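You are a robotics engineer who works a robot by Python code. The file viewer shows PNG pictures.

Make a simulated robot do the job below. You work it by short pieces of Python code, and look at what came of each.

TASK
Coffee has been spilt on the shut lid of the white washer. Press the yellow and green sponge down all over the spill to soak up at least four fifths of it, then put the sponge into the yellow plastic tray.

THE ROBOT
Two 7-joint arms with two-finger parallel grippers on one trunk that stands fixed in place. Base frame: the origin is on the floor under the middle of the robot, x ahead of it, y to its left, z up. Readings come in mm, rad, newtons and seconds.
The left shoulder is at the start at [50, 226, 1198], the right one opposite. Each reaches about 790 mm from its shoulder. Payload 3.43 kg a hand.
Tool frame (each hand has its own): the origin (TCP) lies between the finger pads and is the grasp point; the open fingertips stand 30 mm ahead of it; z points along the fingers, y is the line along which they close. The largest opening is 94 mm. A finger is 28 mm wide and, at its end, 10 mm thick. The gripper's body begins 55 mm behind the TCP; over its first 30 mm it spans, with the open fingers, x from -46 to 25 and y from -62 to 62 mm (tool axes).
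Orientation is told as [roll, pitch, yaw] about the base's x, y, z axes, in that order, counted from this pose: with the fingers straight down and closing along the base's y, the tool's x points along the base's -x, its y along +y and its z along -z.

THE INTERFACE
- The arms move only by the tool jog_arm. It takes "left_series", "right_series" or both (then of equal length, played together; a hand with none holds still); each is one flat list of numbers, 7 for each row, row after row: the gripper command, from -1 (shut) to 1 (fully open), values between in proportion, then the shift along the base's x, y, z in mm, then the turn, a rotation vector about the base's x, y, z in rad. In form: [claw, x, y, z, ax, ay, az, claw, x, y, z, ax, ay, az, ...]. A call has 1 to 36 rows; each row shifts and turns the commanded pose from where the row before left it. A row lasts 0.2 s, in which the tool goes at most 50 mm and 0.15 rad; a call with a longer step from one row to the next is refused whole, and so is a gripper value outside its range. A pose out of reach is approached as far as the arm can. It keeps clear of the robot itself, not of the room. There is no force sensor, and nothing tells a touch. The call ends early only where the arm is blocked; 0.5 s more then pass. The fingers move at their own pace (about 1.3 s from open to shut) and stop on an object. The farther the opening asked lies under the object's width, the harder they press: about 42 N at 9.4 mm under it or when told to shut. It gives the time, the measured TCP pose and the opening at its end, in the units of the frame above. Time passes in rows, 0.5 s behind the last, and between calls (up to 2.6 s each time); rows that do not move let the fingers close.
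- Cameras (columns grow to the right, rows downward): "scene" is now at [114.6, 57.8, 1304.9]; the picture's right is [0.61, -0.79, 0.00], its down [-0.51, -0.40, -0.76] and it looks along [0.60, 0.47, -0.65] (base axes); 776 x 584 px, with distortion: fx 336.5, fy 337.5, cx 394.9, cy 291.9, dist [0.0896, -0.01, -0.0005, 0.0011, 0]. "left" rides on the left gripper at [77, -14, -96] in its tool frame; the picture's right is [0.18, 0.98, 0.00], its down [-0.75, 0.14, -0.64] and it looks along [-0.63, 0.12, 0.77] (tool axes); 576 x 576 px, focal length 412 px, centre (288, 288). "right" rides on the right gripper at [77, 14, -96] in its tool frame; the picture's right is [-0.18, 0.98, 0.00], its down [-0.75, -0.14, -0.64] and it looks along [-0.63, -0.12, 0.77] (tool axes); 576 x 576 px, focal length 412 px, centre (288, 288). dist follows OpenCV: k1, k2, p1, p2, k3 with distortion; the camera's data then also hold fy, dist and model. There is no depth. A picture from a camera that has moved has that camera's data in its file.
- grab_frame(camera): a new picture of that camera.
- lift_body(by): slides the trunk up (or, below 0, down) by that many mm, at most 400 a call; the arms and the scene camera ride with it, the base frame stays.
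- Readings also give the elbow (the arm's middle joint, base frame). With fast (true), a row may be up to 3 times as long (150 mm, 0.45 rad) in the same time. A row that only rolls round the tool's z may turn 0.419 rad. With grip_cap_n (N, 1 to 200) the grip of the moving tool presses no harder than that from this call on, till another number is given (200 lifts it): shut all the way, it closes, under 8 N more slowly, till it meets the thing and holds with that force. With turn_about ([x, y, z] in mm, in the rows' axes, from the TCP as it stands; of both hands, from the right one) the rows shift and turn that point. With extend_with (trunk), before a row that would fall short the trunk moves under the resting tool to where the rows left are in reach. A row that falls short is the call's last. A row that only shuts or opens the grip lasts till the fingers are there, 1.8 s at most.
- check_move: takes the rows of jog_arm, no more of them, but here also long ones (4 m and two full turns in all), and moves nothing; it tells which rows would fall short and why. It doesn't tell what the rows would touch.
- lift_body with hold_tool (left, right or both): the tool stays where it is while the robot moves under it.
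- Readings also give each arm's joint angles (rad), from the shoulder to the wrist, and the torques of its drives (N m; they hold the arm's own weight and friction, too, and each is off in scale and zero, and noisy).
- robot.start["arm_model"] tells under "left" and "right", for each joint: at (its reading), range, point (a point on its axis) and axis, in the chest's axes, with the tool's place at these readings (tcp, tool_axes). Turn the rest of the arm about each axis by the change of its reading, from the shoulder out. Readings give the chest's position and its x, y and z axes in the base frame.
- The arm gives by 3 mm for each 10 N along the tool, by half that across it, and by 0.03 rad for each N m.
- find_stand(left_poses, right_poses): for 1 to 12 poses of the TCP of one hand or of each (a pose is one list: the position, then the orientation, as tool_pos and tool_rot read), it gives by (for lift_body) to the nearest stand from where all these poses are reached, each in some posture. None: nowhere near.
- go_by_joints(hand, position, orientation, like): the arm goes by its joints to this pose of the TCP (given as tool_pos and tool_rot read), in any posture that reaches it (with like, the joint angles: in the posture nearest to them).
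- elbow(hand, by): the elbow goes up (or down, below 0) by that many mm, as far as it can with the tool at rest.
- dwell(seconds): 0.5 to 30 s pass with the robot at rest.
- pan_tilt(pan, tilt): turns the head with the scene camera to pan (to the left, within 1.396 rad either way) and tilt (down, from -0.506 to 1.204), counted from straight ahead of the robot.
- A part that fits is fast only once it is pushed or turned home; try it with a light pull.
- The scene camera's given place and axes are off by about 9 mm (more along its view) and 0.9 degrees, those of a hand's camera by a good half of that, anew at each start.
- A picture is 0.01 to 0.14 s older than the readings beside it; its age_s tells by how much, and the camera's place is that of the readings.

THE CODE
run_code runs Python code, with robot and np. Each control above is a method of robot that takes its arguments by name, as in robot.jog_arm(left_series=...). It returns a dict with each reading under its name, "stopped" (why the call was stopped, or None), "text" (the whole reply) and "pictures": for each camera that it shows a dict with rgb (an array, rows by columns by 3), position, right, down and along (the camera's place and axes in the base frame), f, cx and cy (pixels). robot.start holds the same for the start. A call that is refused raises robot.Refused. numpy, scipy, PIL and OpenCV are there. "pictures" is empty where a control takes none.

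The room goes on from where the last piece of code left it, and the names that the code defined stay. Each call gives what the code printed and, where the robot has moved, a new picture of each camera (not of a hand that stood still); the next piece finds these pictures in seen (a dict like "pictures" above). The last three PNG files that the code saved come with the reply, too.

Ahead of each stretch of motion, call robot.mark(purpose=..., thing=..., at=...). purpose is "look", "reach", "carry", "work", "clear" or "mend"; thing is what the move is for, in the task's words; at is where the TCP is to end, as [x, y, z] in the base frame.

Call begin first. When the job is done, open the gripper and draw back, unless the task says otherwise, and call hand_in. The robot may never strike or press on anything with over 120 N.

Request:
begin()

```text
The code runs in /workdir/runs/start0.
clock: 0.0
left_tool_pos: [191.6, 289.7, 1283.9]
left_tool_rot: [-0.001, -0.001, 0.001]
left_grip_width: 94.1
left_joint angles: [0.501, 2.232, 0.365, 2.161, -0.518, 1.85, -2.436]
left_joint torques: [1.21, 5.52, 2.77, -4.69, 0.04, 0.04, -0.01]
left_elbow: [-25.1, 459.8, 1376.4]
right_tool_pos: [345.5, 26.6, 1237.4]
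right_tool_rot: [0.001, 0.002, -0.001]
right_grip_width: 94.0
right_joint angles: [2.079, 0.164, -1.384, 1.567, -1.056, 1.813, -1.625]
right_joint torques: [10.98, 2.06, 5.73, -1.71, -0.07, 0.07, -0.04]
right_elbow: [314.3, -256.0, 1350.3]
trunk travel left (down, up): [-225.0, 42.0]
chest position: [-0.1, -0.1, 1196.6]
chest axes: [[1.0, 0.0, 0.0], [0.0, 1.0, 0.0], [0.0, 0.0, 1.0]]
head pan, tilt: [0.66, 0.705]
at 0 s; pictures: scene, right, left
```

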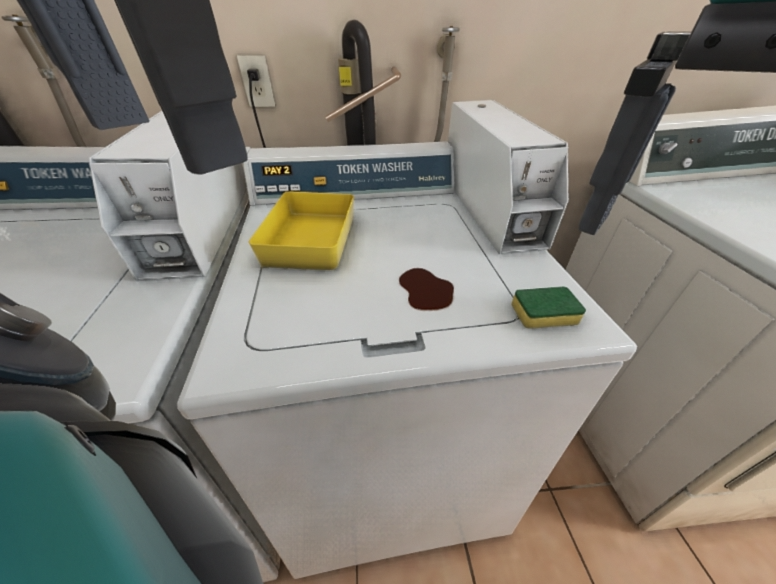

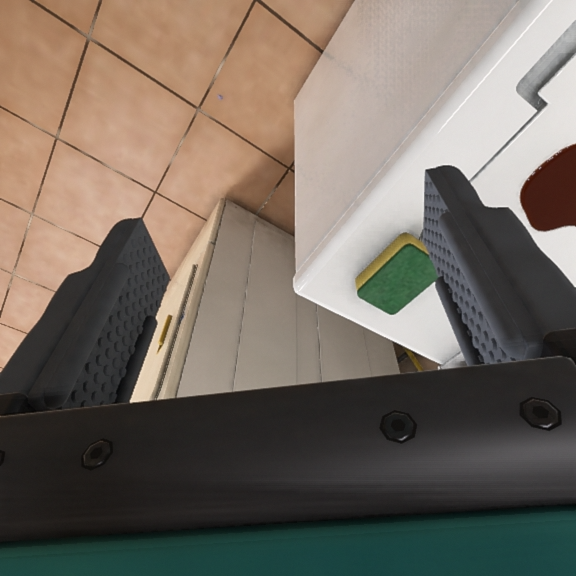

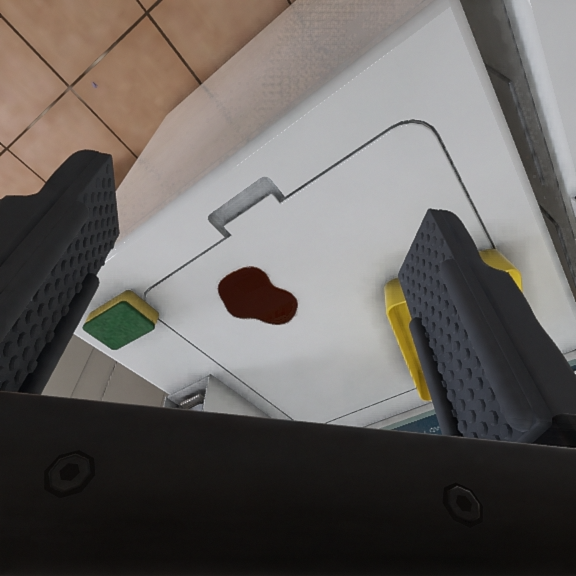

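```python
import cv2, json
from PIL import Image
S=robot.start
print(S.keys())
P=S['pictures']
for k,p in P.items():
    print(k,{a:(b if a!='rgb' else b.shape) for a,b in p.items()})
print(S['arm_model'])
def crop(p,box,s,name):
    im=Image.fromarray(p['rgb']).crop(box); im=im.resize((im.width*s,im.height*s),Image.BICUBIC); im.save(name)
crop(P['scene'],(380,250,640,380),5,'a.png')
crop(P['left'],(60,160,320,380),4,'b.png')
crop(P['right'],(280,60,576,380),4,'c.png')
```

```text
dict_keys(['stopped', 'text', 'clock', 'left_tool_pos', 'left_tool_rot', 'left_grip_width', 'left_joint angles', 'left_joint torques', 'left_elbow', 'right_tool_pos', 'right_tool_rot', 'right_grip_width', 'right_joint angles', 'right_joint torques', 'right_elbow', 'trunk travel left (down, up)', 'chest position', 'chest axes', 'head pan, tilt', 'pictures', 'arm_model'])
scene {'position': array([ 114.6,   57.8, 1304.9]), 'right': array([ 0.6125, -0.7905,  0.    ]), 'down': array([-0.5125, -0.3971, -0.7613]), 'along': array([ 0.6018,  0.4663, -0.6484]), 'f': 336.5, 'cx': 394.9, 'cy': 291.9, 'fy': 337.5, 'dist': array([ 0.0896, -0.01  , -0.0005,  0.0011,  0.    ]), 'model': 'radial', 'age_s': 0.018, 'rgb': (584, 776, 3)}
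right {'position': array([ 269.6,   40.5, 1335.4]), 'right': array([0.1852, 0.9827, 0.0016]), 'down': array([ 0.7527, -0.1429,  0.6427]), 'along': array([ 0.6318, -0.1178, -0.7661]), 'f': 411.6, 'cx': 288.0, 'cy': 288.0, 'age_s': 0.023, 'rgb': (576, 576, 3)}
left {'position': array([ 114.5,  273.4, 1380.1]), 'right': array([-1.867e-01,  9.824e-01,  7.000e-04]), 'down': array([0.7528, 0.1426, 0.6426]), 'along': array([ 0.6312,  0.1205, -0.7662]), 'f': 411.6, 'cx': 288.0, 'cy': 288.0, 'age_s': 0.041, 'rgb': (576, 576, 3)}
{'left': {'at': [0.50143, 2.23297, 0.36408, 2.16142, -0.51784, 1.8497, -2.43718], 'range': [[-1.15192, 2.96706], [-0.40143, 2.56563], [-2.56563, 2.56563], [0.03491, 2.51327], [-2.86234, 2.86234], [-2.00713, 2.00713], [-3.00197, 3.00197]], 'point': [[50.0, 161.2, 0.0], [50.0, 225.6, 0.0], [23.1, 297.5, 49.1], [-26.1, 460.9, 177.7], [45.6, 413.1, 220.5], [192.2, 288.9, 276.0], [192.3, 288.9, 221.0]], 'axis': [[0.0, -1.0, 0.0], [0.8769, 0.0, 0.4807], [0.2955, -0.7887, -0.5391], [0.6665, 0.5745, -0.4752], [-0.7331, 0.621, -0.2774], [0.6463, 0.7631, 0.0004], [-0.002, 0.0012, 1.0]], 'slides': [False, False, False, False, False, False, False], 'tcp': [192.5, 288.7, 86.0], 'tool_axes': [[-1.0, -0.0018, -0.002], [-0.0018, 1.0, -0.0012], [0.002, -0.0012, -1.0]]}, 'right': {'at': [2.07799, 0.16354, -1.38474, 1.568, -1.05523, 1.81305, -1.62438], 'range': [[-1.15192, 2.96706], [-0.40143, 2.56563], [-2.56563, 2.56563], [0.03491, 2.51327], [-2.86234, 2.86234], [-2.00713, 2.00713], [-3.00197, 3.00197]], 'point': [[50.0, -161.2, 0.0], [50.0, -225.6, 0.0], [128.6, -240.5, 43.7], [313.0, -255.7, 150.4], [335.2, -167.8, 182.6], [345.7, 25.9, 230.8], [345.7, 26.0, 175.8]], 'axis': [[0.0, -1.0, 0.0], [0.4858, 0.0, -0.8741], [0.8624, -0.1628, 0.4793], [-0.5037, -0.1826, 0.8444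], [0.0524, 0.9692, 0.2408], [-0.9985, 0.054, -0.0001], [0.0002, 0.0009, -1.0]], 'slides': [False, False, False, False, False, False, False], 'tcp': [345.7, 26.1, 40.8], 'tool_axes': [[-1.0, 0.0005, -0.0002], [0.0005, 1.0, 0.0009], [0.0002, 0.0009, -1.0]]}}
at 0 s; pictures: a.png, b.png, c.png
```

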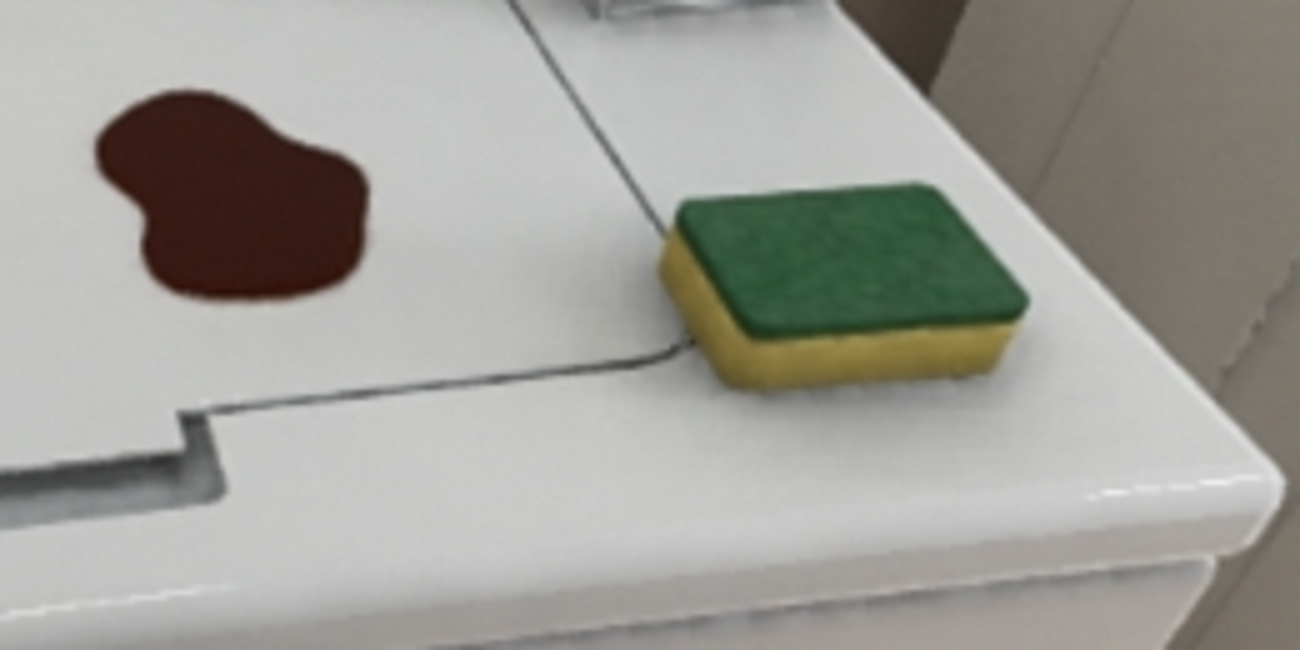

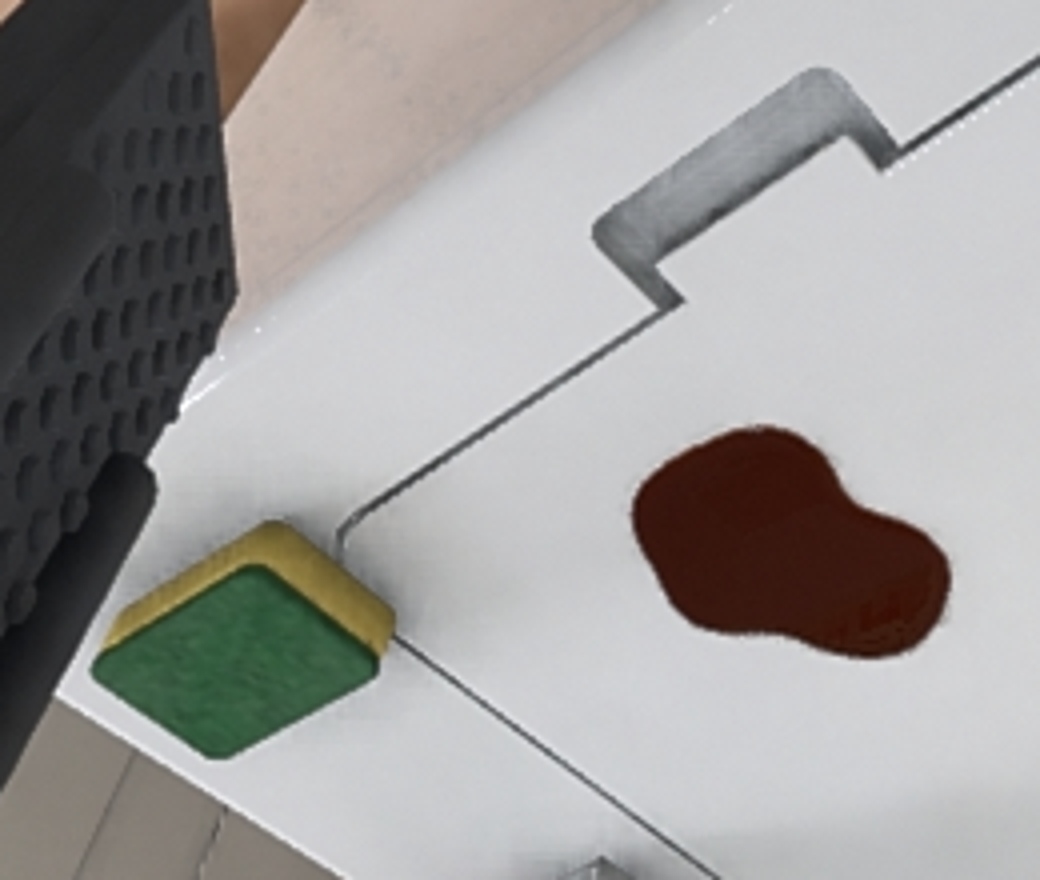

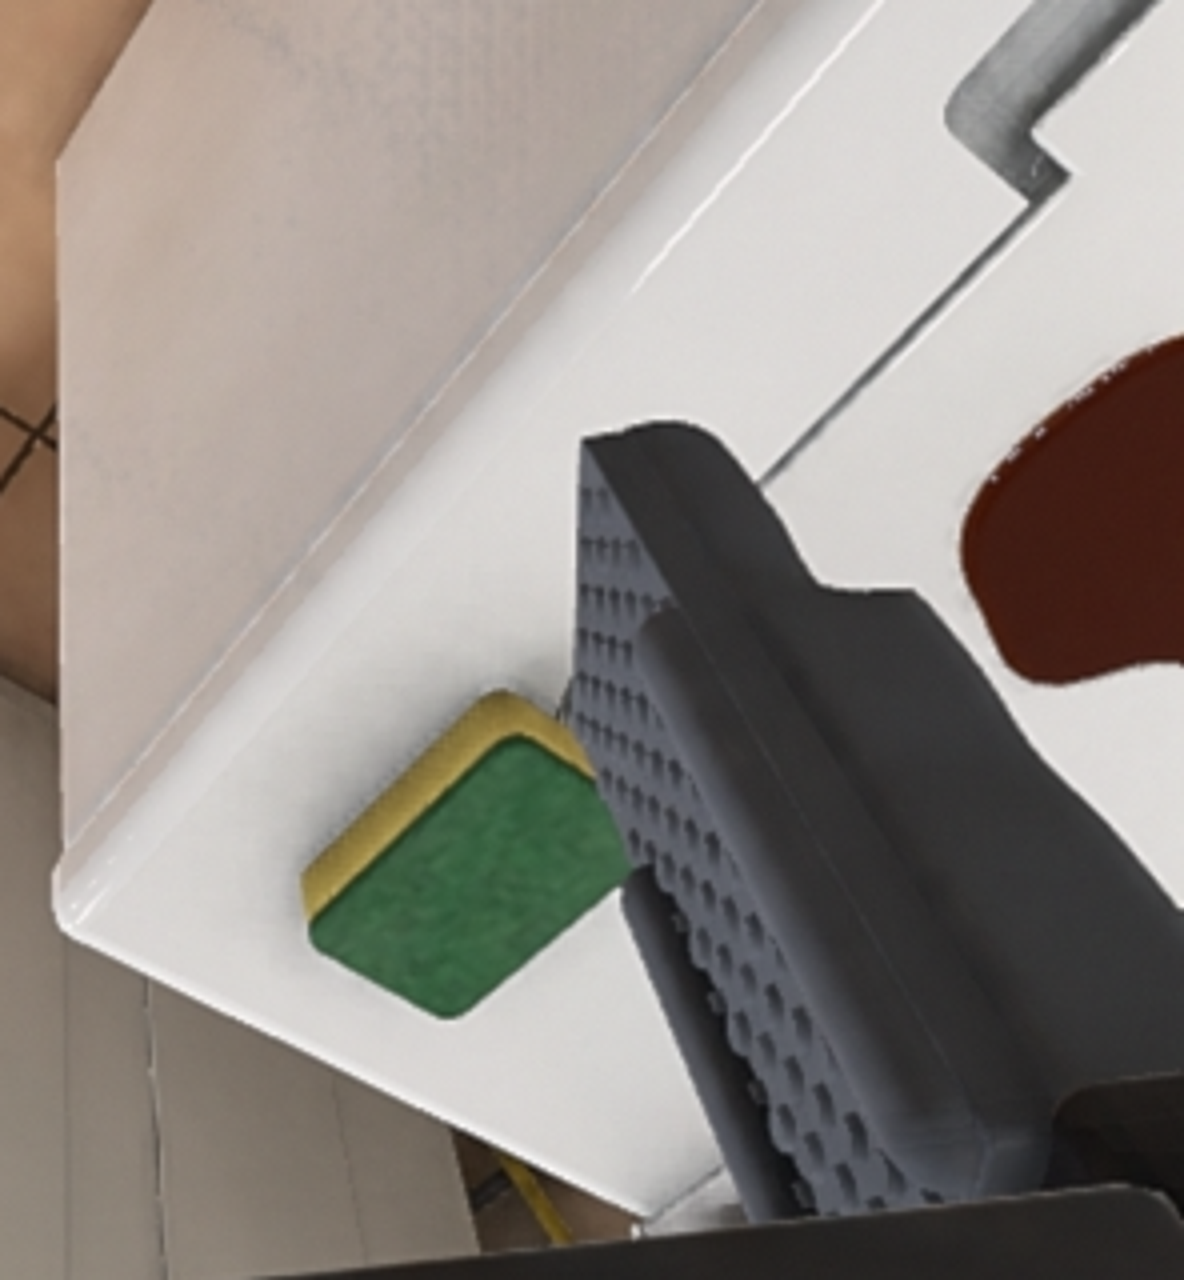

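```python
def ray(p,uv):
    u,v=uv
    if 'dist' in p and p.get('dist') is not None:
        K=np.array([[p['f'],0,p['cx']],[0,p.get('fy',p['f']),p['cy']],[0,0,1.]])
        x,y=cv2.undistortPointsIter(np.array([[[u,v]]],float),K,np.array(p['dist'],float),None,None,(3,100,1e-9))[0,0]
    else:
        x=(u-p['cx'])/p['f']; y=(v-p['cy'])/p['f']
    d=np.array(p['along'])+x*np.array(p['right'])+y*np.array(p['down'])
    return np.array(p['position'],float), d/np.linalg.norm(d)
def proj(p,X):
    d=np.array(X,float)-p['position']; z=d@p['along']; x=d@p['right']/z; y=d@p['down']/z
    if p.get('dist') is not None:
        k1,k2,p1,p2,k3=p['dist']; r2=x*x+y*y; k=1+k1*r2+k2*r2*r2+k3*r2**3
        x,y=x*k+2*p1*x*y+p2*(r2+2*x*x), y*k+p1*(r2+2*y*y)+2*p2*x*y
    return np.array([p['cx']+p['f']*x,p['cy']+p.get('fy',p['f'])*y])
def tri(obs):
    A=np.zeros((3,3));b=np.zeros(3);rs=[ray(p,uv) for p,uv in obs]
    for o,d in rs:
        M=np.eye(3)-np.outer(d,d);A+=M;b+=M@o
    X=np.linalg.solve(A,b)
    return X,[round(float(np.linalg.norm(np.cross(X-o,d))),1) for o,d in rs]
def onz(p,uv,z):
    o,d=ray(p,uv); return o+d*(z-o[2])/d[2]
def un(box,s,uv): return (box[0]+uv[0]/s-0.5,box[1]+uv[1]/s-0.5)
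sc=lambda uv:(P['scene'],un((380,250),5,uv))
le=lambda uv:(P['left'],un((60,160),4,uv))
ri=lambda uv:(P['right'],un((280,60),4,uv))
np.set_printoptions(precision=1,suppress=True)
pts={'A':[sc((752,337)),le((255,563)),ri((515,733))],
'B':[sc((1030,310)),le((90,668)),ri((308,935))],
'C':[sc((930,182)),le((217,762)),ri((450,1022))],
'D':[sc((678,203)),le((382,668))],
'Abot':[sc((735,392)),le((275,520)),ri((500,688))],
'notch':[sc((180,412)),le((684,301)),ri((1071,175))],
'notch2':[sc((185,452)),le((654,264)),ri((1030,133))],
'notch3':[sc((226,497)),le((592,236)),ri((944,115))],
}
for k,o in pts.items():
    print(k,*tri(o), '| L+R', tri(o[1:]) if len(o)>2 else '', '| S+L',tri(o[:2]))
```

```text
A [540.1 121.9 944.5] [8.5, 5.0, 10.0] | L+R (array([536.1, 121.7, 955.9]), [6.2, 6.2]) | S+L (array([528.6, 120.6, 949.1]), [4.4, 4.4])
B [601.5  59.9 947.1] [9.9, 5.4, 9.9] | L+R (array([595.6,  60.4, 959.9]), [5.7, 5.7]) | S+L (array([586.1,  60.9, 953.6]), [5.7, 5.7])
C [645.6 101.9 948. ] [10.3, 5.0, 10.0] | L+R (array([639.9, 101.3, 959.8]), [5.6, 5.6]) | S+L (array([630.1, 102.1, 953.6]), [5.8, 5.8])
D [575.1 162.7 948. ] [3.8, 3.8] | L+R  | S+L (array([575.1, 162.7, 948. ]), [3.8, 3.8])
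Abot [540.2 121.9 920.9] [8.5, 5.1, 10.5] | L+R (array([535.5, 122.2, 933.7]), [6.5, 6.5]) | S+L (array([530.1, 120.1, 924.5]), [4.3, 4.3])
notch [425.1 257.4 915.6] [5.0, 5.0, 9.8] | L+R (array([423.1, 256.9, 923.7]), [7.0, 7.0]) | S+L (array([421.2, 254.2, 914.1]), [0.4, 0.4])
notch2 [413.4 246.6 914.7] [4.9, 5.2, 9.9] | L+R (array([411.8, 246.1, 922.6]), [7.3, 7.3]) | S+L (array([408.3, 243.2, 914.7]), [0.5, 0.5])
notch3 [405.5 226.  915.6] [4.7, 5.0, 9.3] | L+R (array([404.2, 225.7, 923.2]), [6.8, 6.8]) | S+L (array([400.4, 222.8, 916.3]), [0.6, 0.6])
at 0 s; pictures: none, as the robot has not moved
```

```python
crop(P['scene'],(230,170,470,370),5,'a.png')
crop(P['left'],(340,90,576,440),4,'b.png')
crop(P['scene'],(440,380,776,584),4,'c.png')
```

```text
at 0 s; pictures: a.png, b.png, c.png
```

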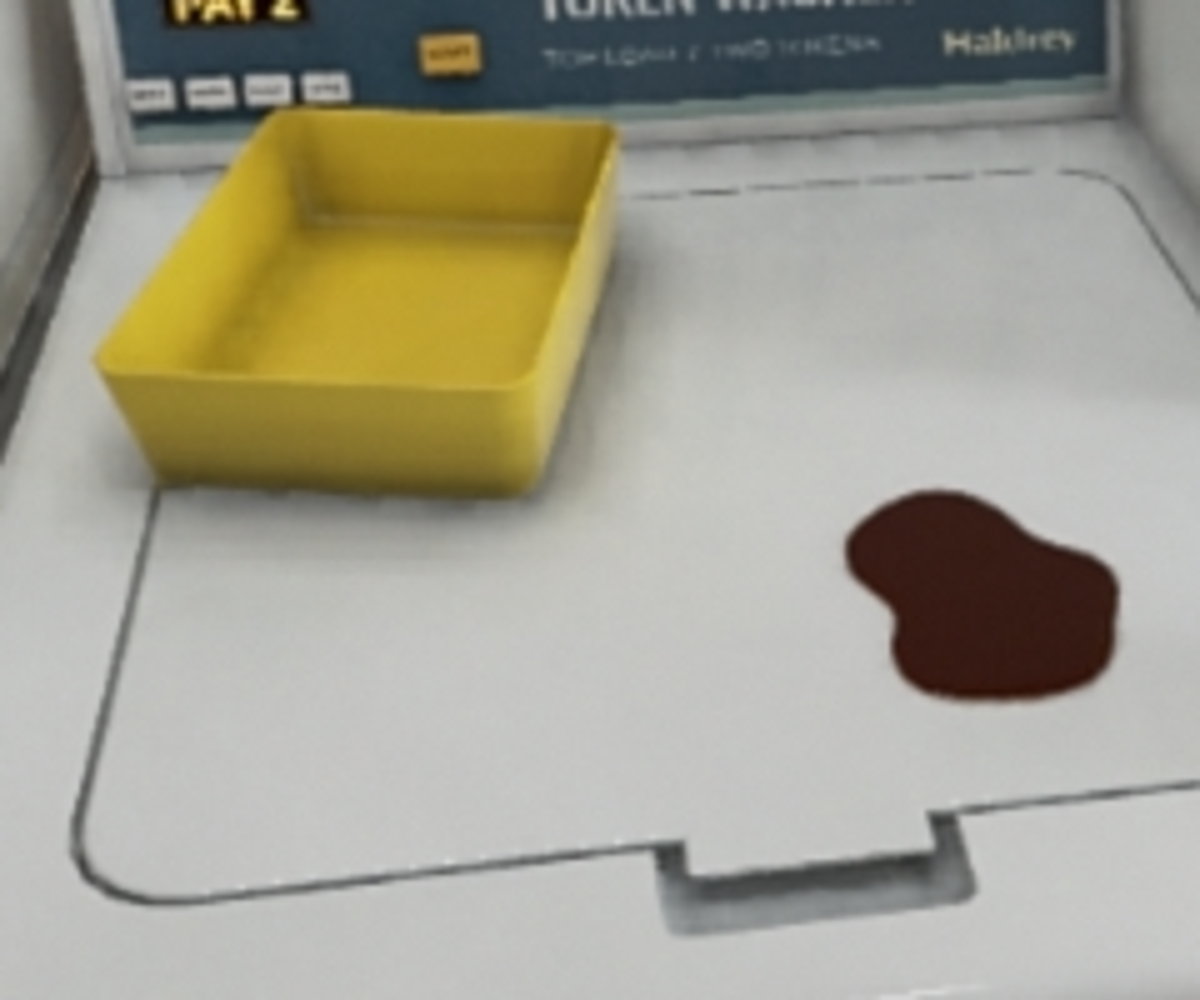

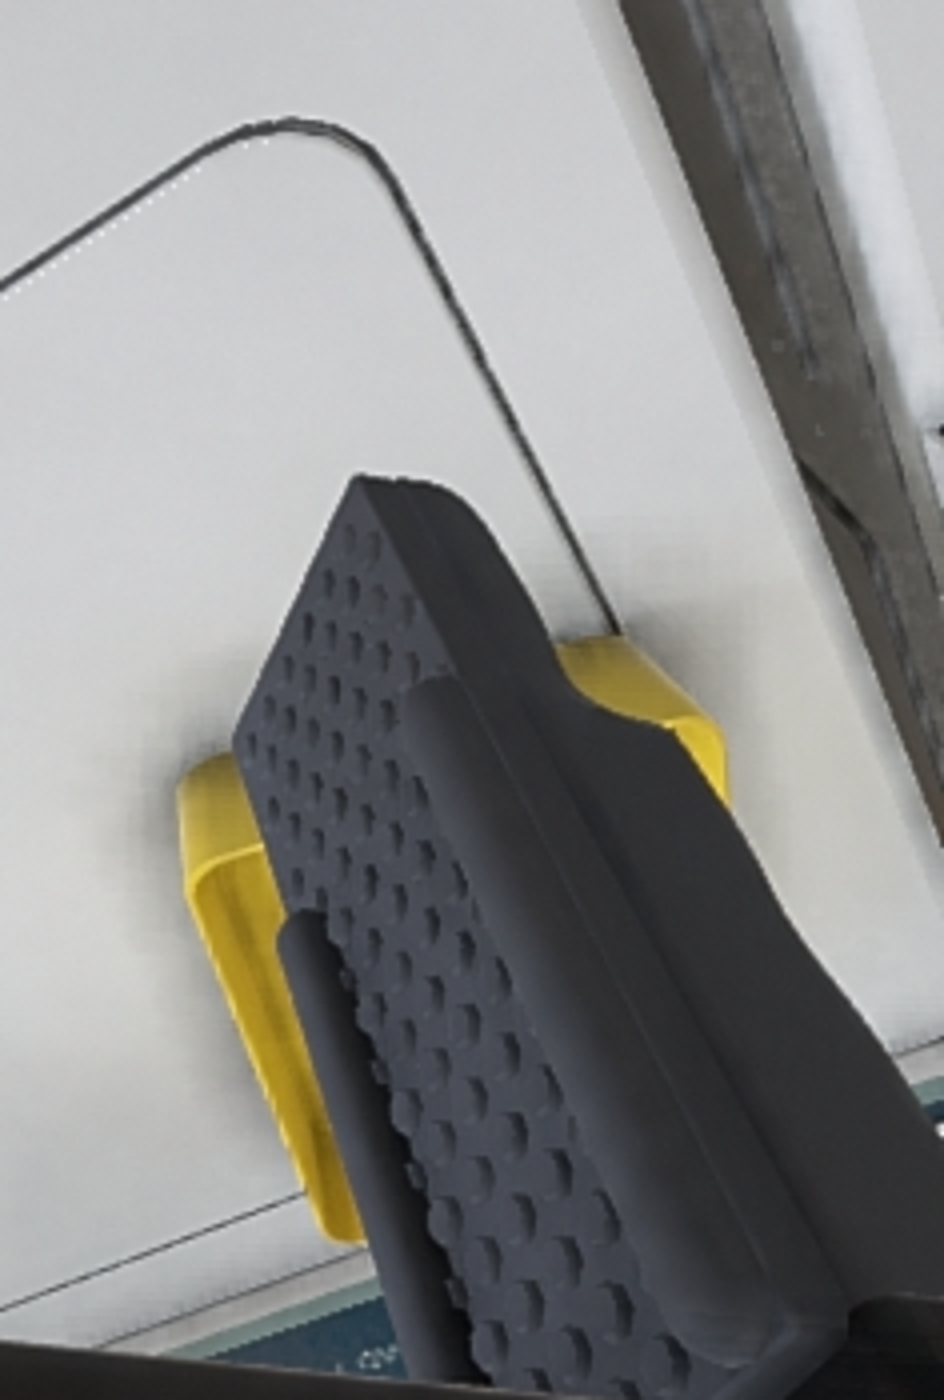

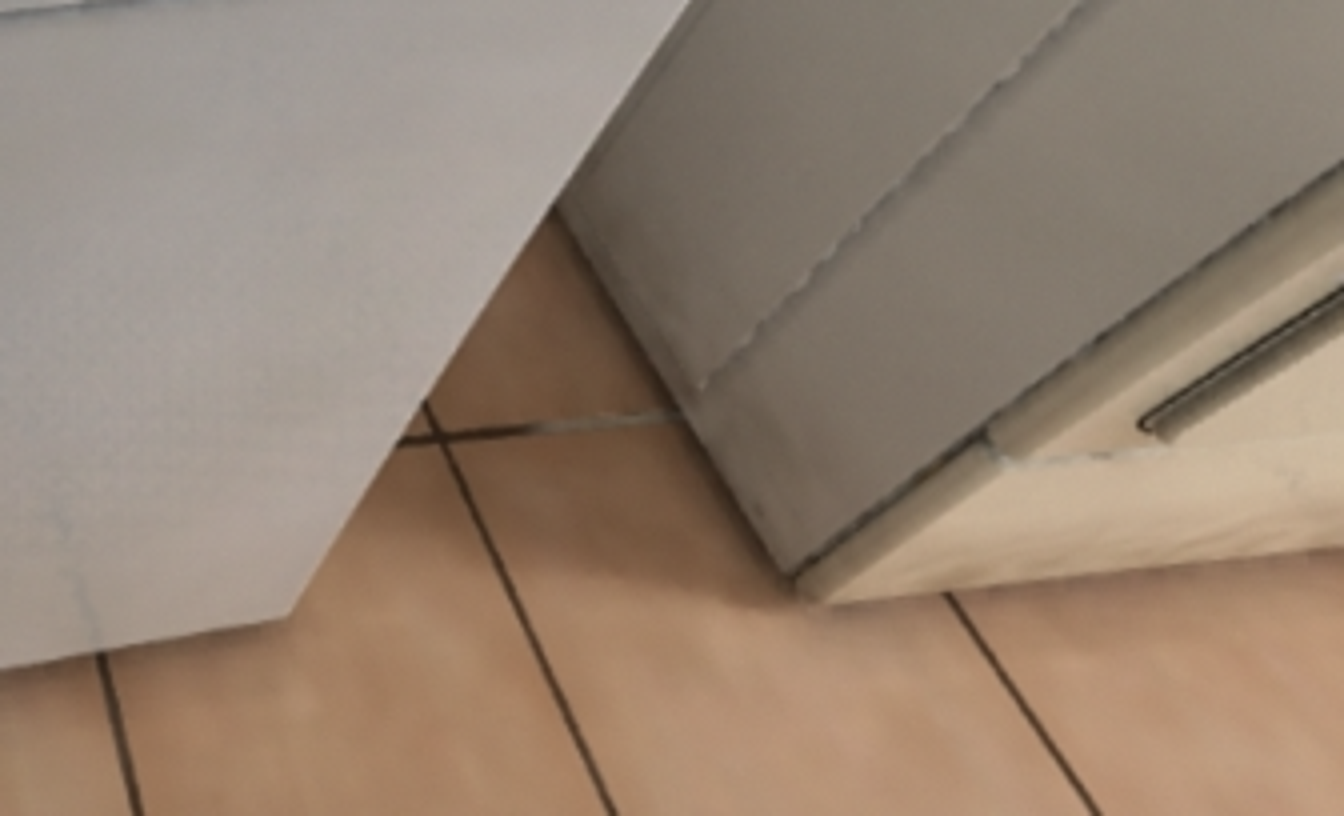

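```python
crop(P['left'],(0,0,300,220),4,'a.png')
crop(P['right'],(0,0,340,340),4,'b.png')
for k in ['left','right']:
    print(k, onz(P[k], {'left':(95,85),'right':(222,97)}[k],0))
for uv in [(70,87),(147,12),(7,148)]: print('L',uv,onz(P['left'],uv,0))
for uv in [(91,38),(198,110),(155,191),(290,169),(57,250),(34,214),(255,0)]: print('R',uv,onz(P['right'],uv,0))
for uv in [(551,489),(680,530),(467,545)]: print('S',uv,onz(P['scene'],uv,0))
```

```text
left [ 557.1 -249.5    0. ]
right [ 586.7 -221.7    0. ]
L (70, 87) [ 577.5 -326.3    0. ]
L (147, 12) [333.9 -85.8   0. ]
L (7, 148) [ 818.5 -565.2    0. ]
R (91, 38) [ 368.8 -538.    -0. ]
R (198, 110) [ 609.5 -305.9    0. ]
R (155, 191) [ 843.5 -543.7    0. ]
R (290, 169) [851.9 -60.1   0. ]
R (57, 250) [ 1010.4 -1019.8     0. ]
R (34, 214) [  847.8 -1016.4     0. ]
R (255, 0) [368.8 -65.6   0. ]
S (551, 489) [827.2 -72.1   0. ]
S (680, 530) [ 965.3 -409.7    0. ]
S (467, 545) [507.4  79.9   0. ]
at 0 s; pictures: a.png, b.png
```

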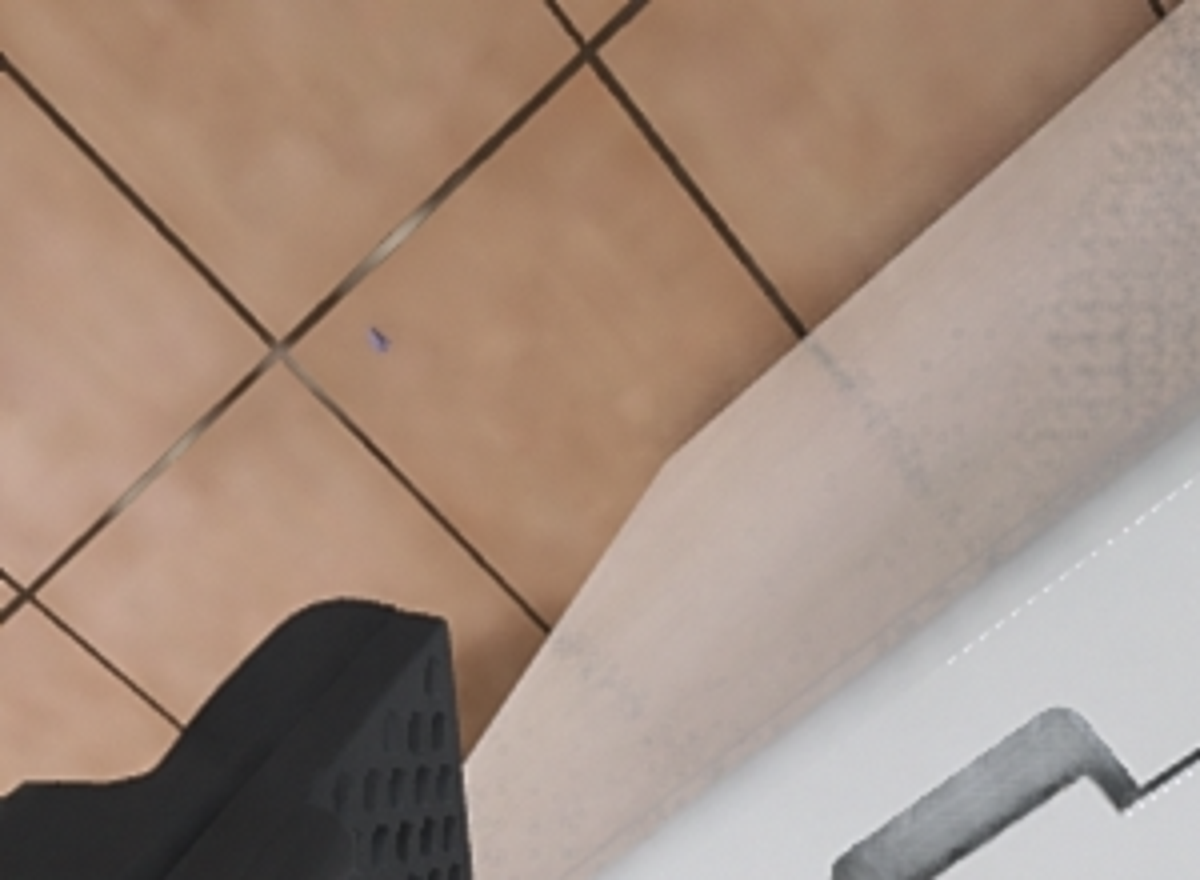

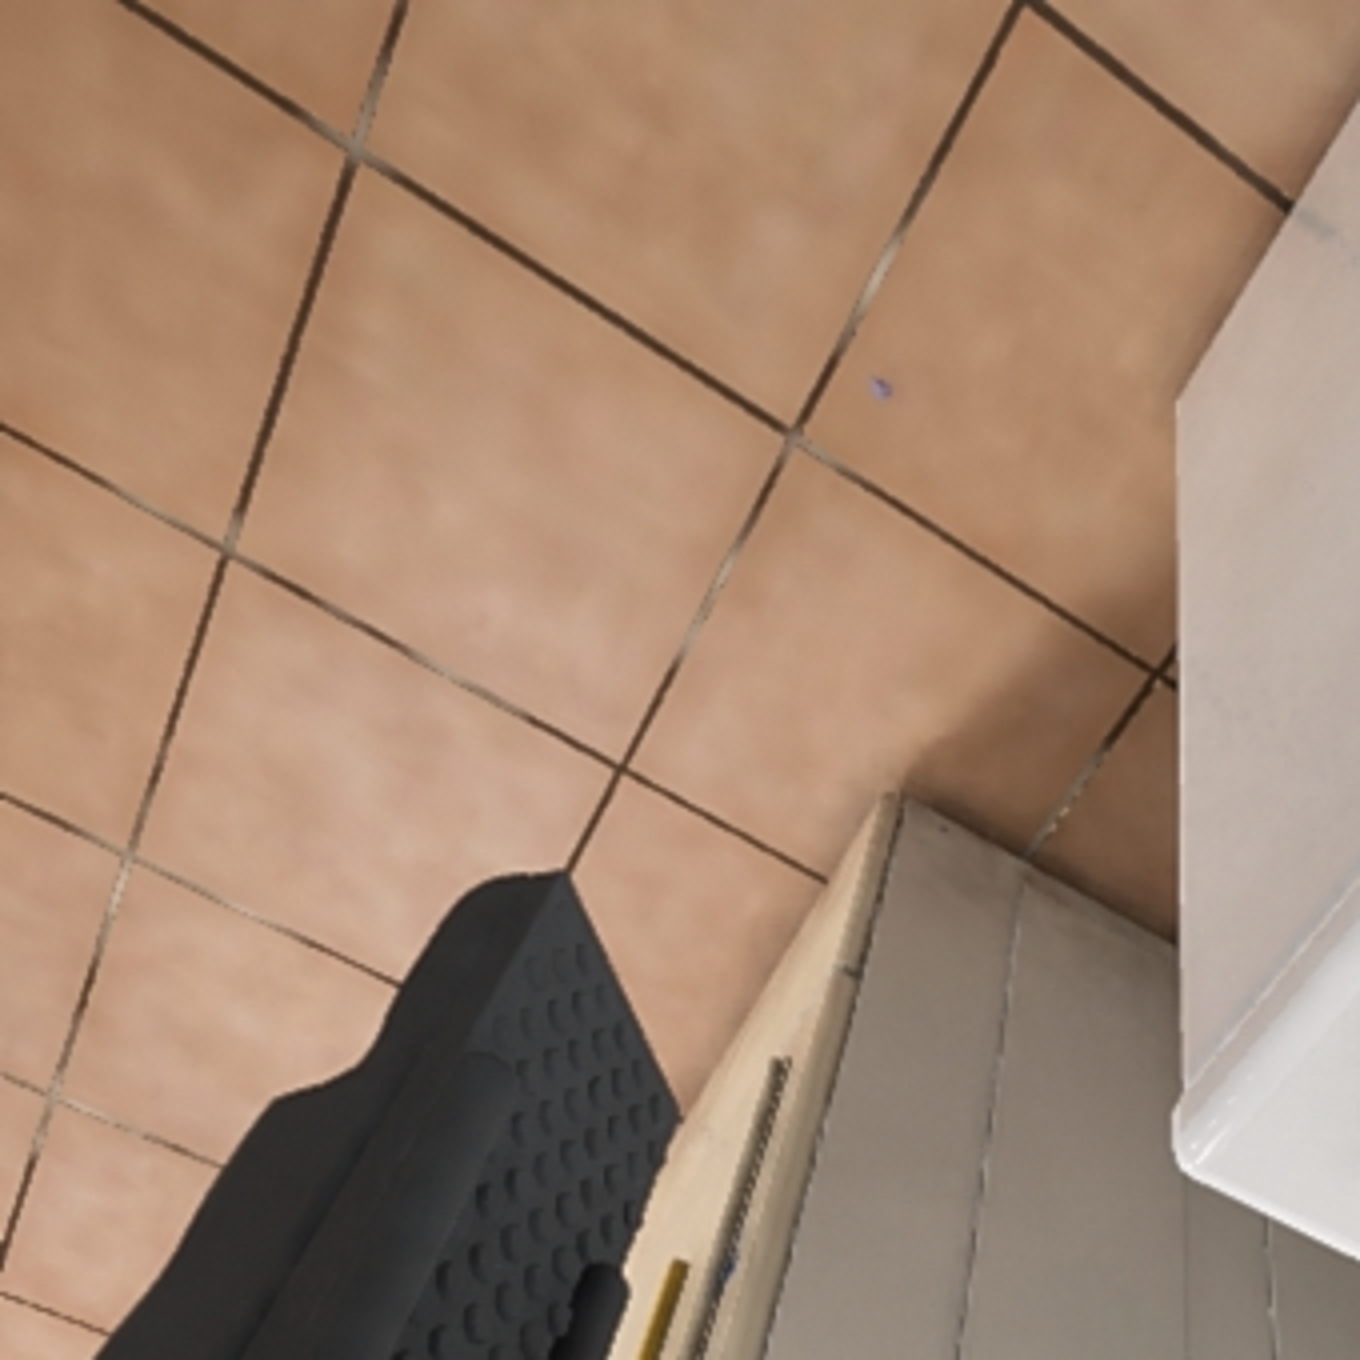

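```python
from scipy.spatial.transform import Rotation as Rot
from scipy.optimize import least_squares
R0=np.diag([-1.,1,-1])
def toolR(rpy): return Rot.from_euler('xyz',rpy).as_matrix()@R0
def tpose(r,h): return np.array(r[h+'_tool_pos'],float),toolR(r[h+'_tool_rot'])
tips={'left':{(14,-47):(110.75,154.5),(-14,-47):(118.75,233.75),(14,47):(429,208.5),(-14,47):(397.5,275.75)},
'right':{(14,-47):(141.25,217),(-14,-47):(170,279),(14,47):(425.25,169),(-14,47):(423,242)}}
for h in tips:
    t,R=tpose(S,h)
    print(h,'cam in tool',R.T@(P[h]['position']-t))
    for (x,y),uv in tips[h].items():
        print(h,x,y,proj(P[h],t+R@np.array([x,y,30])),uv)
# fingers in the scene camera
im=Image.fromarray(P['scene']['rgb']).copy()
from PIL import ImageDraw
im=im.resize((776*2,584*2),Image.BICUBIC);d=ImageDraw.Draw(im)
for h in ['left','right']:
    t,R=tpose(S,h)
    for x in (-14,14):
        for y in (-57,-47,47,57):
            u=(proj(P['scene'],t+R@np.array([x,y,30]))+.5)*2
            d.ellipse([u[0]-2,u[1]-2,u[0]+2,u[1]+2],fill='red')
im.crop((0,0,1552,600)).save('a.png')
```

```text
left cam in tool [ 77.  -16.3 -96.3]
left 14 -47 [157.6 170.6] (110.75, 154.5)
left -14 -47 [158.7 242.1] (118.75, 233.75)
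left 14 47 [431.5 217.7] (429, 208.5)
left -14 47 [402.6 279. ] (397.5, 275.75)
right cam in tool [ 76.1  13.9 -97.8]
right 14 -47 [149.5 210.8] (141.25, 217)
right -14 -47 [177.7 272.7] (170, 279)
right 14 47 [423.4 163.2] (425.25, 169)
right -14 47 [421.6 235.3] (423, 242)
at 0 s; pictures: a.png
```

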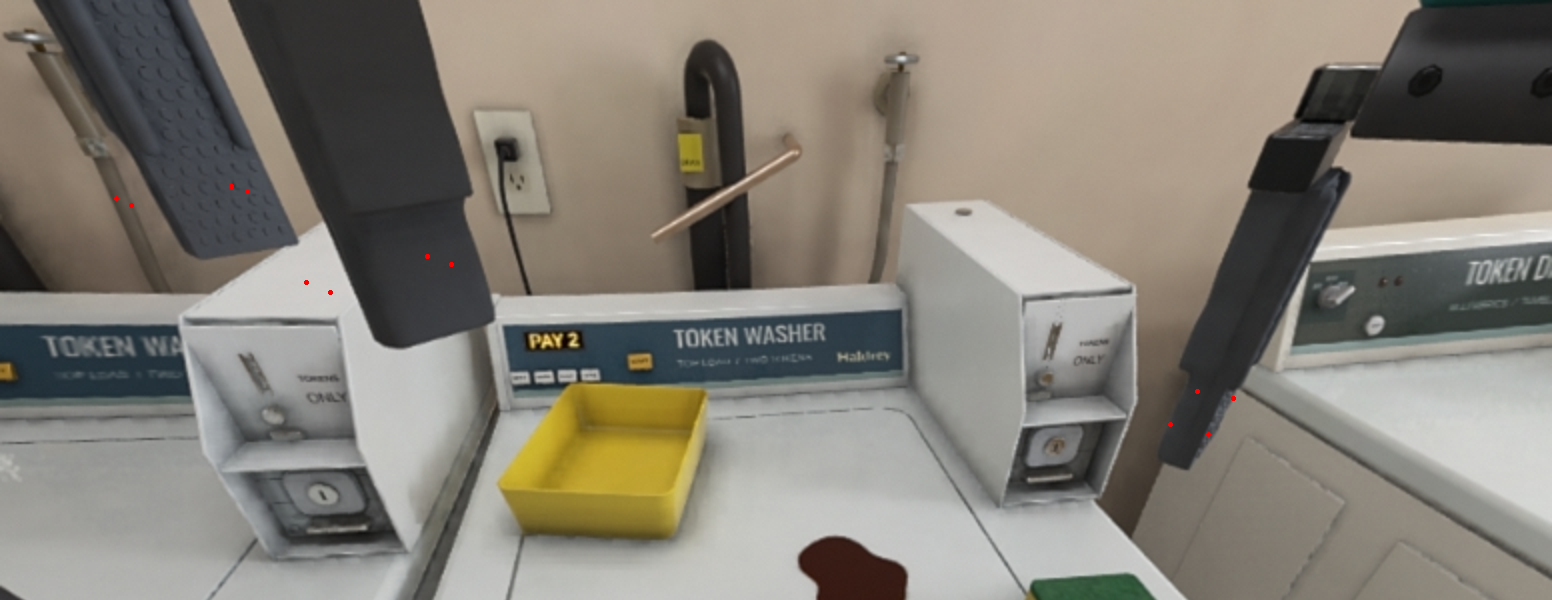

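```python
sc2=lambda uv:un((230,170),5,uv); le2=lambda uv:un((340,90),4,uv); sc3=lambda uv:un((440,380),4,uv); z4=lambda uv:un((0,0),4,uv); s2=lambda uv:un((0,0),2,uv)
def corr(p,c):
    # c: translation in camera axes (mm), rotation vector in camera axes
    C=np.array([p['right'],p['down'],p['along']]).T
    U,_,Vt=np.linalg.svd(C); C=U@Vt
    q=dict(p); q['position']=p['position']+C@c[:3]; C2=C@Rot.from_rotvec(c[3:]).as_matrix()
    q['right'],q['down'],q['along']=C2.T; return q
views={'S0':('scene',P['scene']),'L0':('left',P['left']),'R0':('right',P['right'])}
# free points : name -> (plane, {view:uv})
F={}
for k,o in pts.items():
    F[k]=({'A':'top','B':'top','C':'top','D':'top','Abot':None}.get(k,'lid'),{v:uv for v,(p,uv) in zip(['S0','L0','R0'],o)},1.0 if k.startswith('notch') else 2.0)
F['n4']=('lid',{'S0':sc2((685,841)),'L0':le((886,175))[1]},.7)
F['n5']=('lid',{'S0':sc2((690,879)),'L0':le((846,135))[1]},.7)
F['speck']=('floor',{'L0':z4((378,340)),'R0':z4((880,388))},.5)
F['wcorner']=(None,{'S0':sc3((290,614)),'L0':z4((665,463)),'R0':z4((1177,404))},.7)
F['trayFR']=('rim',{'S0':sc2((528,384)),'L0':le2((192,875))},2)
F['trayBR']=('rim',{'S0':sc2((616,124)),'L0':le2((328,1240))},2)
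F['trayFL']=('rim',{'S0':sc2((98,364)),'L0':le2((716,722))},2)
grid=[('L0',(0,0),z4((279,349))),('L0',(-1,0),z4((588,51))),('L0',(1,0),z4((27,594))),
('R0',(0,0),z4((793,437))),('R0',(-1,0),z4((1025,-3))),('R0',(1,0),z4((622,767))),('R0',(0,1),z4((1157,676))),('R0',(0,-1),z4((357,153))),('R0',(1,-1),z4((229,552))),('R0',(2,-1),z4((129,858))),('R0',(3,-1),z4((52,1100))),
('S0',(0,1),sc3((441,438)))]
known=[]
for h,v in (('left','L0'),('right','R0')):
    t,R=tpose(S,h)
    for (x,y),uv in tips[h].items(): known.append((v,h,t,R,(x,y),uv,1.5))
t,R=tpose(S,'left')
known+= [('S0','left',t,R,(14,47),s2((190,256)),3),('S0','left',t,R,(-14,47),s2((298,243)),3)]
def solve(verbose=True):
    names=list(F); x0=[np.zeros(18),[920,948,980,600,-310,-0.785,337,30,14,47]]
    for k in names:
        x0.append(tri([(views[v][1],uv) for v,uv in F[k][1].items()])[0])
    x0=np.concatenate(x0)
    def unpack(x):
        cs={'scene':x[:6],'left':x[6:12],'right':x[12:18]}
        return cs,{v:corr(p,cs[c]) for v,(c,p) in views.items()}
    def res(x,rep=False):
        cs,V=unpack(x); r=[]
        zl,zt,zr,gx,gy,ga,gs,tz,tx,ty=x[18:28]
        for c,s in (('scene',1),('left',.6),('right',.6)):
            r+=list(cs[c]/(s*np.array([7,7,18,.012,.012,.012])))
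        r+=[(tz-30)/1,(tx-14)/1,(ty-47)/.7]
        for i,k in enumerate(names):
            X=x[28+3*i:31+3*i]; pl=F[k][0]
            if pl: r.append((X[2]-{'lid':zl,'top':zt,'rim':zr,'floor':0}[pl])/.7)
            for v,uv in F[k][1].items():
                e=proj(V[v],X)-uv; r+=list(e/F[k][2])
                if rep: print(k,v,X,e)
        for v,(i,j),uv in grid:
            X=[gx+gs*(i*np.cos(ga)-j*np.sin(ga)),gy+gs*(i*np.sin(ga)+j*np.cos(ga)),0]
            e=proj(V[v],X)-uv; r+=list(e/.6)
            if rep: print('grid',v,i,j,e)
        for v,h,t,R,(a,b),uv,s in known:
            e=proj(V[v],t+R@np.array([np.sign(a)*tx,np.sign(b)*ty,tz]))-uv; r+=list(e/s)
            if rep: print('tip',v,h,a,b,e)
        return np.array(r)
    o=least_squares(res,x0,loss='soft_l1',f_scale=2,x_scale='jac')
    if verbose: res(o.x,True)
    cs,V=unpack(o.x)
    cov=np.linalg.inv(o.jac.T@o.jac)
    for c in cs: print(c,cs[c][:3],np.degrees(cs[c][3:]))
    print('zl,zt,zr,...',o.x[18:28],'sd',np.sqrt(np.diag(cov))[18:21],'cost',o.cost)
    return cs,V,{k:o.x[28+3*i:31+3*i] for i,k in enumerate(names)},o.x[18:21]
cs,V,X3,zs=solve()
```

```text
A S0 [550.2 128.  935.9] [-0.  -0.3]
A L0 [550.2 128.  935.9] [-0.4  0.2]
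A R0 [550.2 128.  935.9] [ 0.2 -0.2]
B S0 [615.4  64.3 935.9] [ 0.1 -0. ]
B L0 [615.4  64.3 935.9] [-0.2 -0. ]
B R0 [615.4  64.3 935.9] [0.3 0. ]
C S0 [661.4 107.3 936. ] [0.8 0.8]
C L0 [661.4 107.3 936. ] [0.5 0. ]
C R0 [661.4 107.3 936. ] [0.4 0.1]
D S0 [596.8 171.7 936. ] [-0.   0.8]
D L0 [596.8 171.7 936. ] [0.2 0.5]
Abot S0 [551.3 128.3 910.6] [-0.5 -0.7]
Abot L0 [551.3 128.3 910.6] [ 0.  -0.2]
Abot R0 [551.3 128.3 910.6] [-0.6  0. ]
notch S0 [430.8 265.8 909. ] [-0.3  0.3]
notch L0 [430.8 265.8 909. ] [ 0.3 -0. ]
notch R0 [430.8 265.8 909. ] [-0.2  0.2]
notch2 S0 [418.8 254.5 908.8] [ 0.2 -0.1]
notch2 L0 [418.8 254.5 908.8] [-0.1  0.1]
notch2 R0 [418.8 254.5 908.8] [ 0.1 -0.1]
notch3 S0 [411.3 233.9 908.8] [ 0.  -0.1]
notch3 L0 [411.3 233.9 908.8] [-0.2 -0.4]
notch3 R0 [411.3 233.9 908.8] [0.2 0.2]
n4 S0 [373.1 322.3 908.7] [-0.2 -0.5]
n4 L0 [373.1 322.3 908.7] [-0.3 -0.1]
n5 S0 [361.6 308.6 909. ] [0.4 0.1]
n5 L0 [361.6 308.6 909. ] [ 0.3 -0.1]
speck L0 [ 573.  -230.4    0. ] [ 0.  -0.3]
speck R0 [ 573.  -230.4    0. ] [0.1 0.2]
wcorner S0 [618.6 -10.6  22.6] [-0.3  0.1]
wcorner L0 [618.6 -10.6  22.6] [-0.1  0.2]
wcorner R0 [618.6 -10.6  22.6] [-0.1  0. ]
trayFR S0 [468.6 483.4 969.7] [-0.8  0.4]
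trayFR L0 [468.6 483.4 969.7] [-0.4  0.5]
trayBR S0 [656.3 610.9 969.7] [0.4 0.9]
trayBR L0 [656.3 610.9 969.7] [0.3 0.3]
trayFL S0 [377.5 620.  969.7] [-0.8  0.4]
trayFL L0 [377.5 620.  969.7] [-0.3  0.5]
grid L0 0 0 [0.2 0.1]
grid L0 -1 0 [-0.1  0.3]
grid L0 1 0 [-0.1 -0. ]
grid R0 0 0 [0.4 0.1]
grid R0 -1 0 [-0.4 -0.2]
grid R0 1 0 [0.1 0.7]
grid R0 0 1 [-0.2 -0.5]
grid R0 0 -1 [ 0.1 -0.5]
grid R0 1 -1 [-0.2  0. ]
grid R0 2 -1 [0.1 0.1]
grid R0 3 -1 [-0.1 -0.1]
grid S0 0 1 [ 0.2 -0.1]
tip L0 left 14 -47 [ 0.4 -0.7]
tip L0 left -14 -47 [-0.1  0.9]
tip L0 left 14 47 [-0.1 -0.2]
tip L0 left -14 47 [-0.   0.2]
tip R0 right 14 -47 [-0.1  0.1]
tip R0 right -14 -47 [ 0.1 -0.1]
tip R0 right 14 47 [-0.1  0.4]
tip R0 right -14 47 [ 0.1 -0.6]
tip S0 left 14 47 [1.4 0.6]
tip S0 left -14 47 [-2.2 -0.9]
scene [ -3.6  -6.7 -12.1] [ 0.3 -0.1 -0.1]
left [ 6.6 -1.1 17. ] [-0.6  0.2  0.2]
right [ 1.8 -1.5  4.4] [ 0.5 -0.2 -0.3]
zl,zt,zr,... [ 908.9  936.   969.7  594.6 -305.3   -0.8  338.    29.9   13.6   47.4] sd [2.5 4.1 6.2] cost 11.381700856549616
at 0 s; pictures: none, as the robot has not moved
```

```python
def projN(p,X):
    d=X-p['position']; z=d@p['along']; x=d@p['right']/z; y=d@p['down']/z
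    if p.get('dist') is not None:
        k1,k2,p1,p2,k3=p['dist']; r2=x*x+y*y; k=1+k1*r2+k2*r2*r2+k3*r2**3
        x,y=x*k+2*p1*x*y+p2*(r2+2*x*x), y*k+p1*(r2+2*y*y)+2*p2*x*y
    return (p['cx']+p['f']*x).astype('f4'),(p['cy']+p.get('fy',p['f'])*y).astype('f4')
def top(p,c,half,z,s=4,ang=0,grid=20):
    # picture up = direction ang (from +x), picture right = ang-90deg
    n=int(2*half*s); a=(np.arange(n)+.5)/s-half
    up=np.array([np.cos(ang),np.sin(ang),0]); rt=np.array([np.sin(ang),-np.cos(ang),0])
    X=np.array([c[0],c[1],z])+a[None,:,None]*rt-a[:,None,None]*up
    u,v=projN(p,X); im=cv2.remap(np.ascontiguousarray(p['rgb']),u,v,cv2.INTER_CUBIC)
    out=im.copy()
    if grid:
        for g in np.arange(-(half//grid)*grid,half+1,grid):
            k=int((g+half)*s); col=(255,0,0) if g==0 else (0,140,255)
            cv2.line(out,(k,0),(k,n),col,1); cv2.line(out,(0,k),(n,k),col,1)
            cv2.putText(out,str(int(g)),(k+2,12),0,.4,(0,0,255)); cv2.putText(out,str(int(-g)),(2,k-2),0,.4,(0,0,255))
    return im,out,X
a45=np.radians(45)
Image.fromarray(np.hstack([top(V[v],(606,118),70,936,4,a45,10)[1] for v in V])).save('a.png')
Image.fromarray(np.hstack([top(V[v],(500,310),100,909,4,a45)[1] for v in ['S0','L0']])).save('b.png')
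Image.fromarray(top(V['S0'],(515,615),200,969.7,2.5,a45)[1]).save('c.png')
for v in ['S0','L0']:
    im,_,X=top(V[v],(500,310),100,909,2,a45,0)
    m=(im[...,1]<90)&(im[...,0].astype(int)>im[...,1]+8)
    n,l,st,ce=cv2.connectedComponentsWithStats(m.astype('u1')); m=l==1+np.argmax(st[1:,4])
    Q=X[m][:,:2]; print(v,Q.mean(0),m.sum()/4,np.linalg.eigh(np.cov(Q.T)))
spill=Q
```

```text
S0 [536.5 316.1] 9238.75 EighResult(eigenvalues=array([ 530.3, 1077.2]), eigenvectors=array([[-0.9,  0.5],
       [ 0.5,  0.9]]))
L0 [536.5 315.2] 9263.75 EighResult(eigenvalues=array([ 534.6, 1072.7]), eigenvectors=array([[-0.9,  0.5],
       [ 0.5,  0.9]]))
at 0 s; pictures: a.png, b.png, c.png
```

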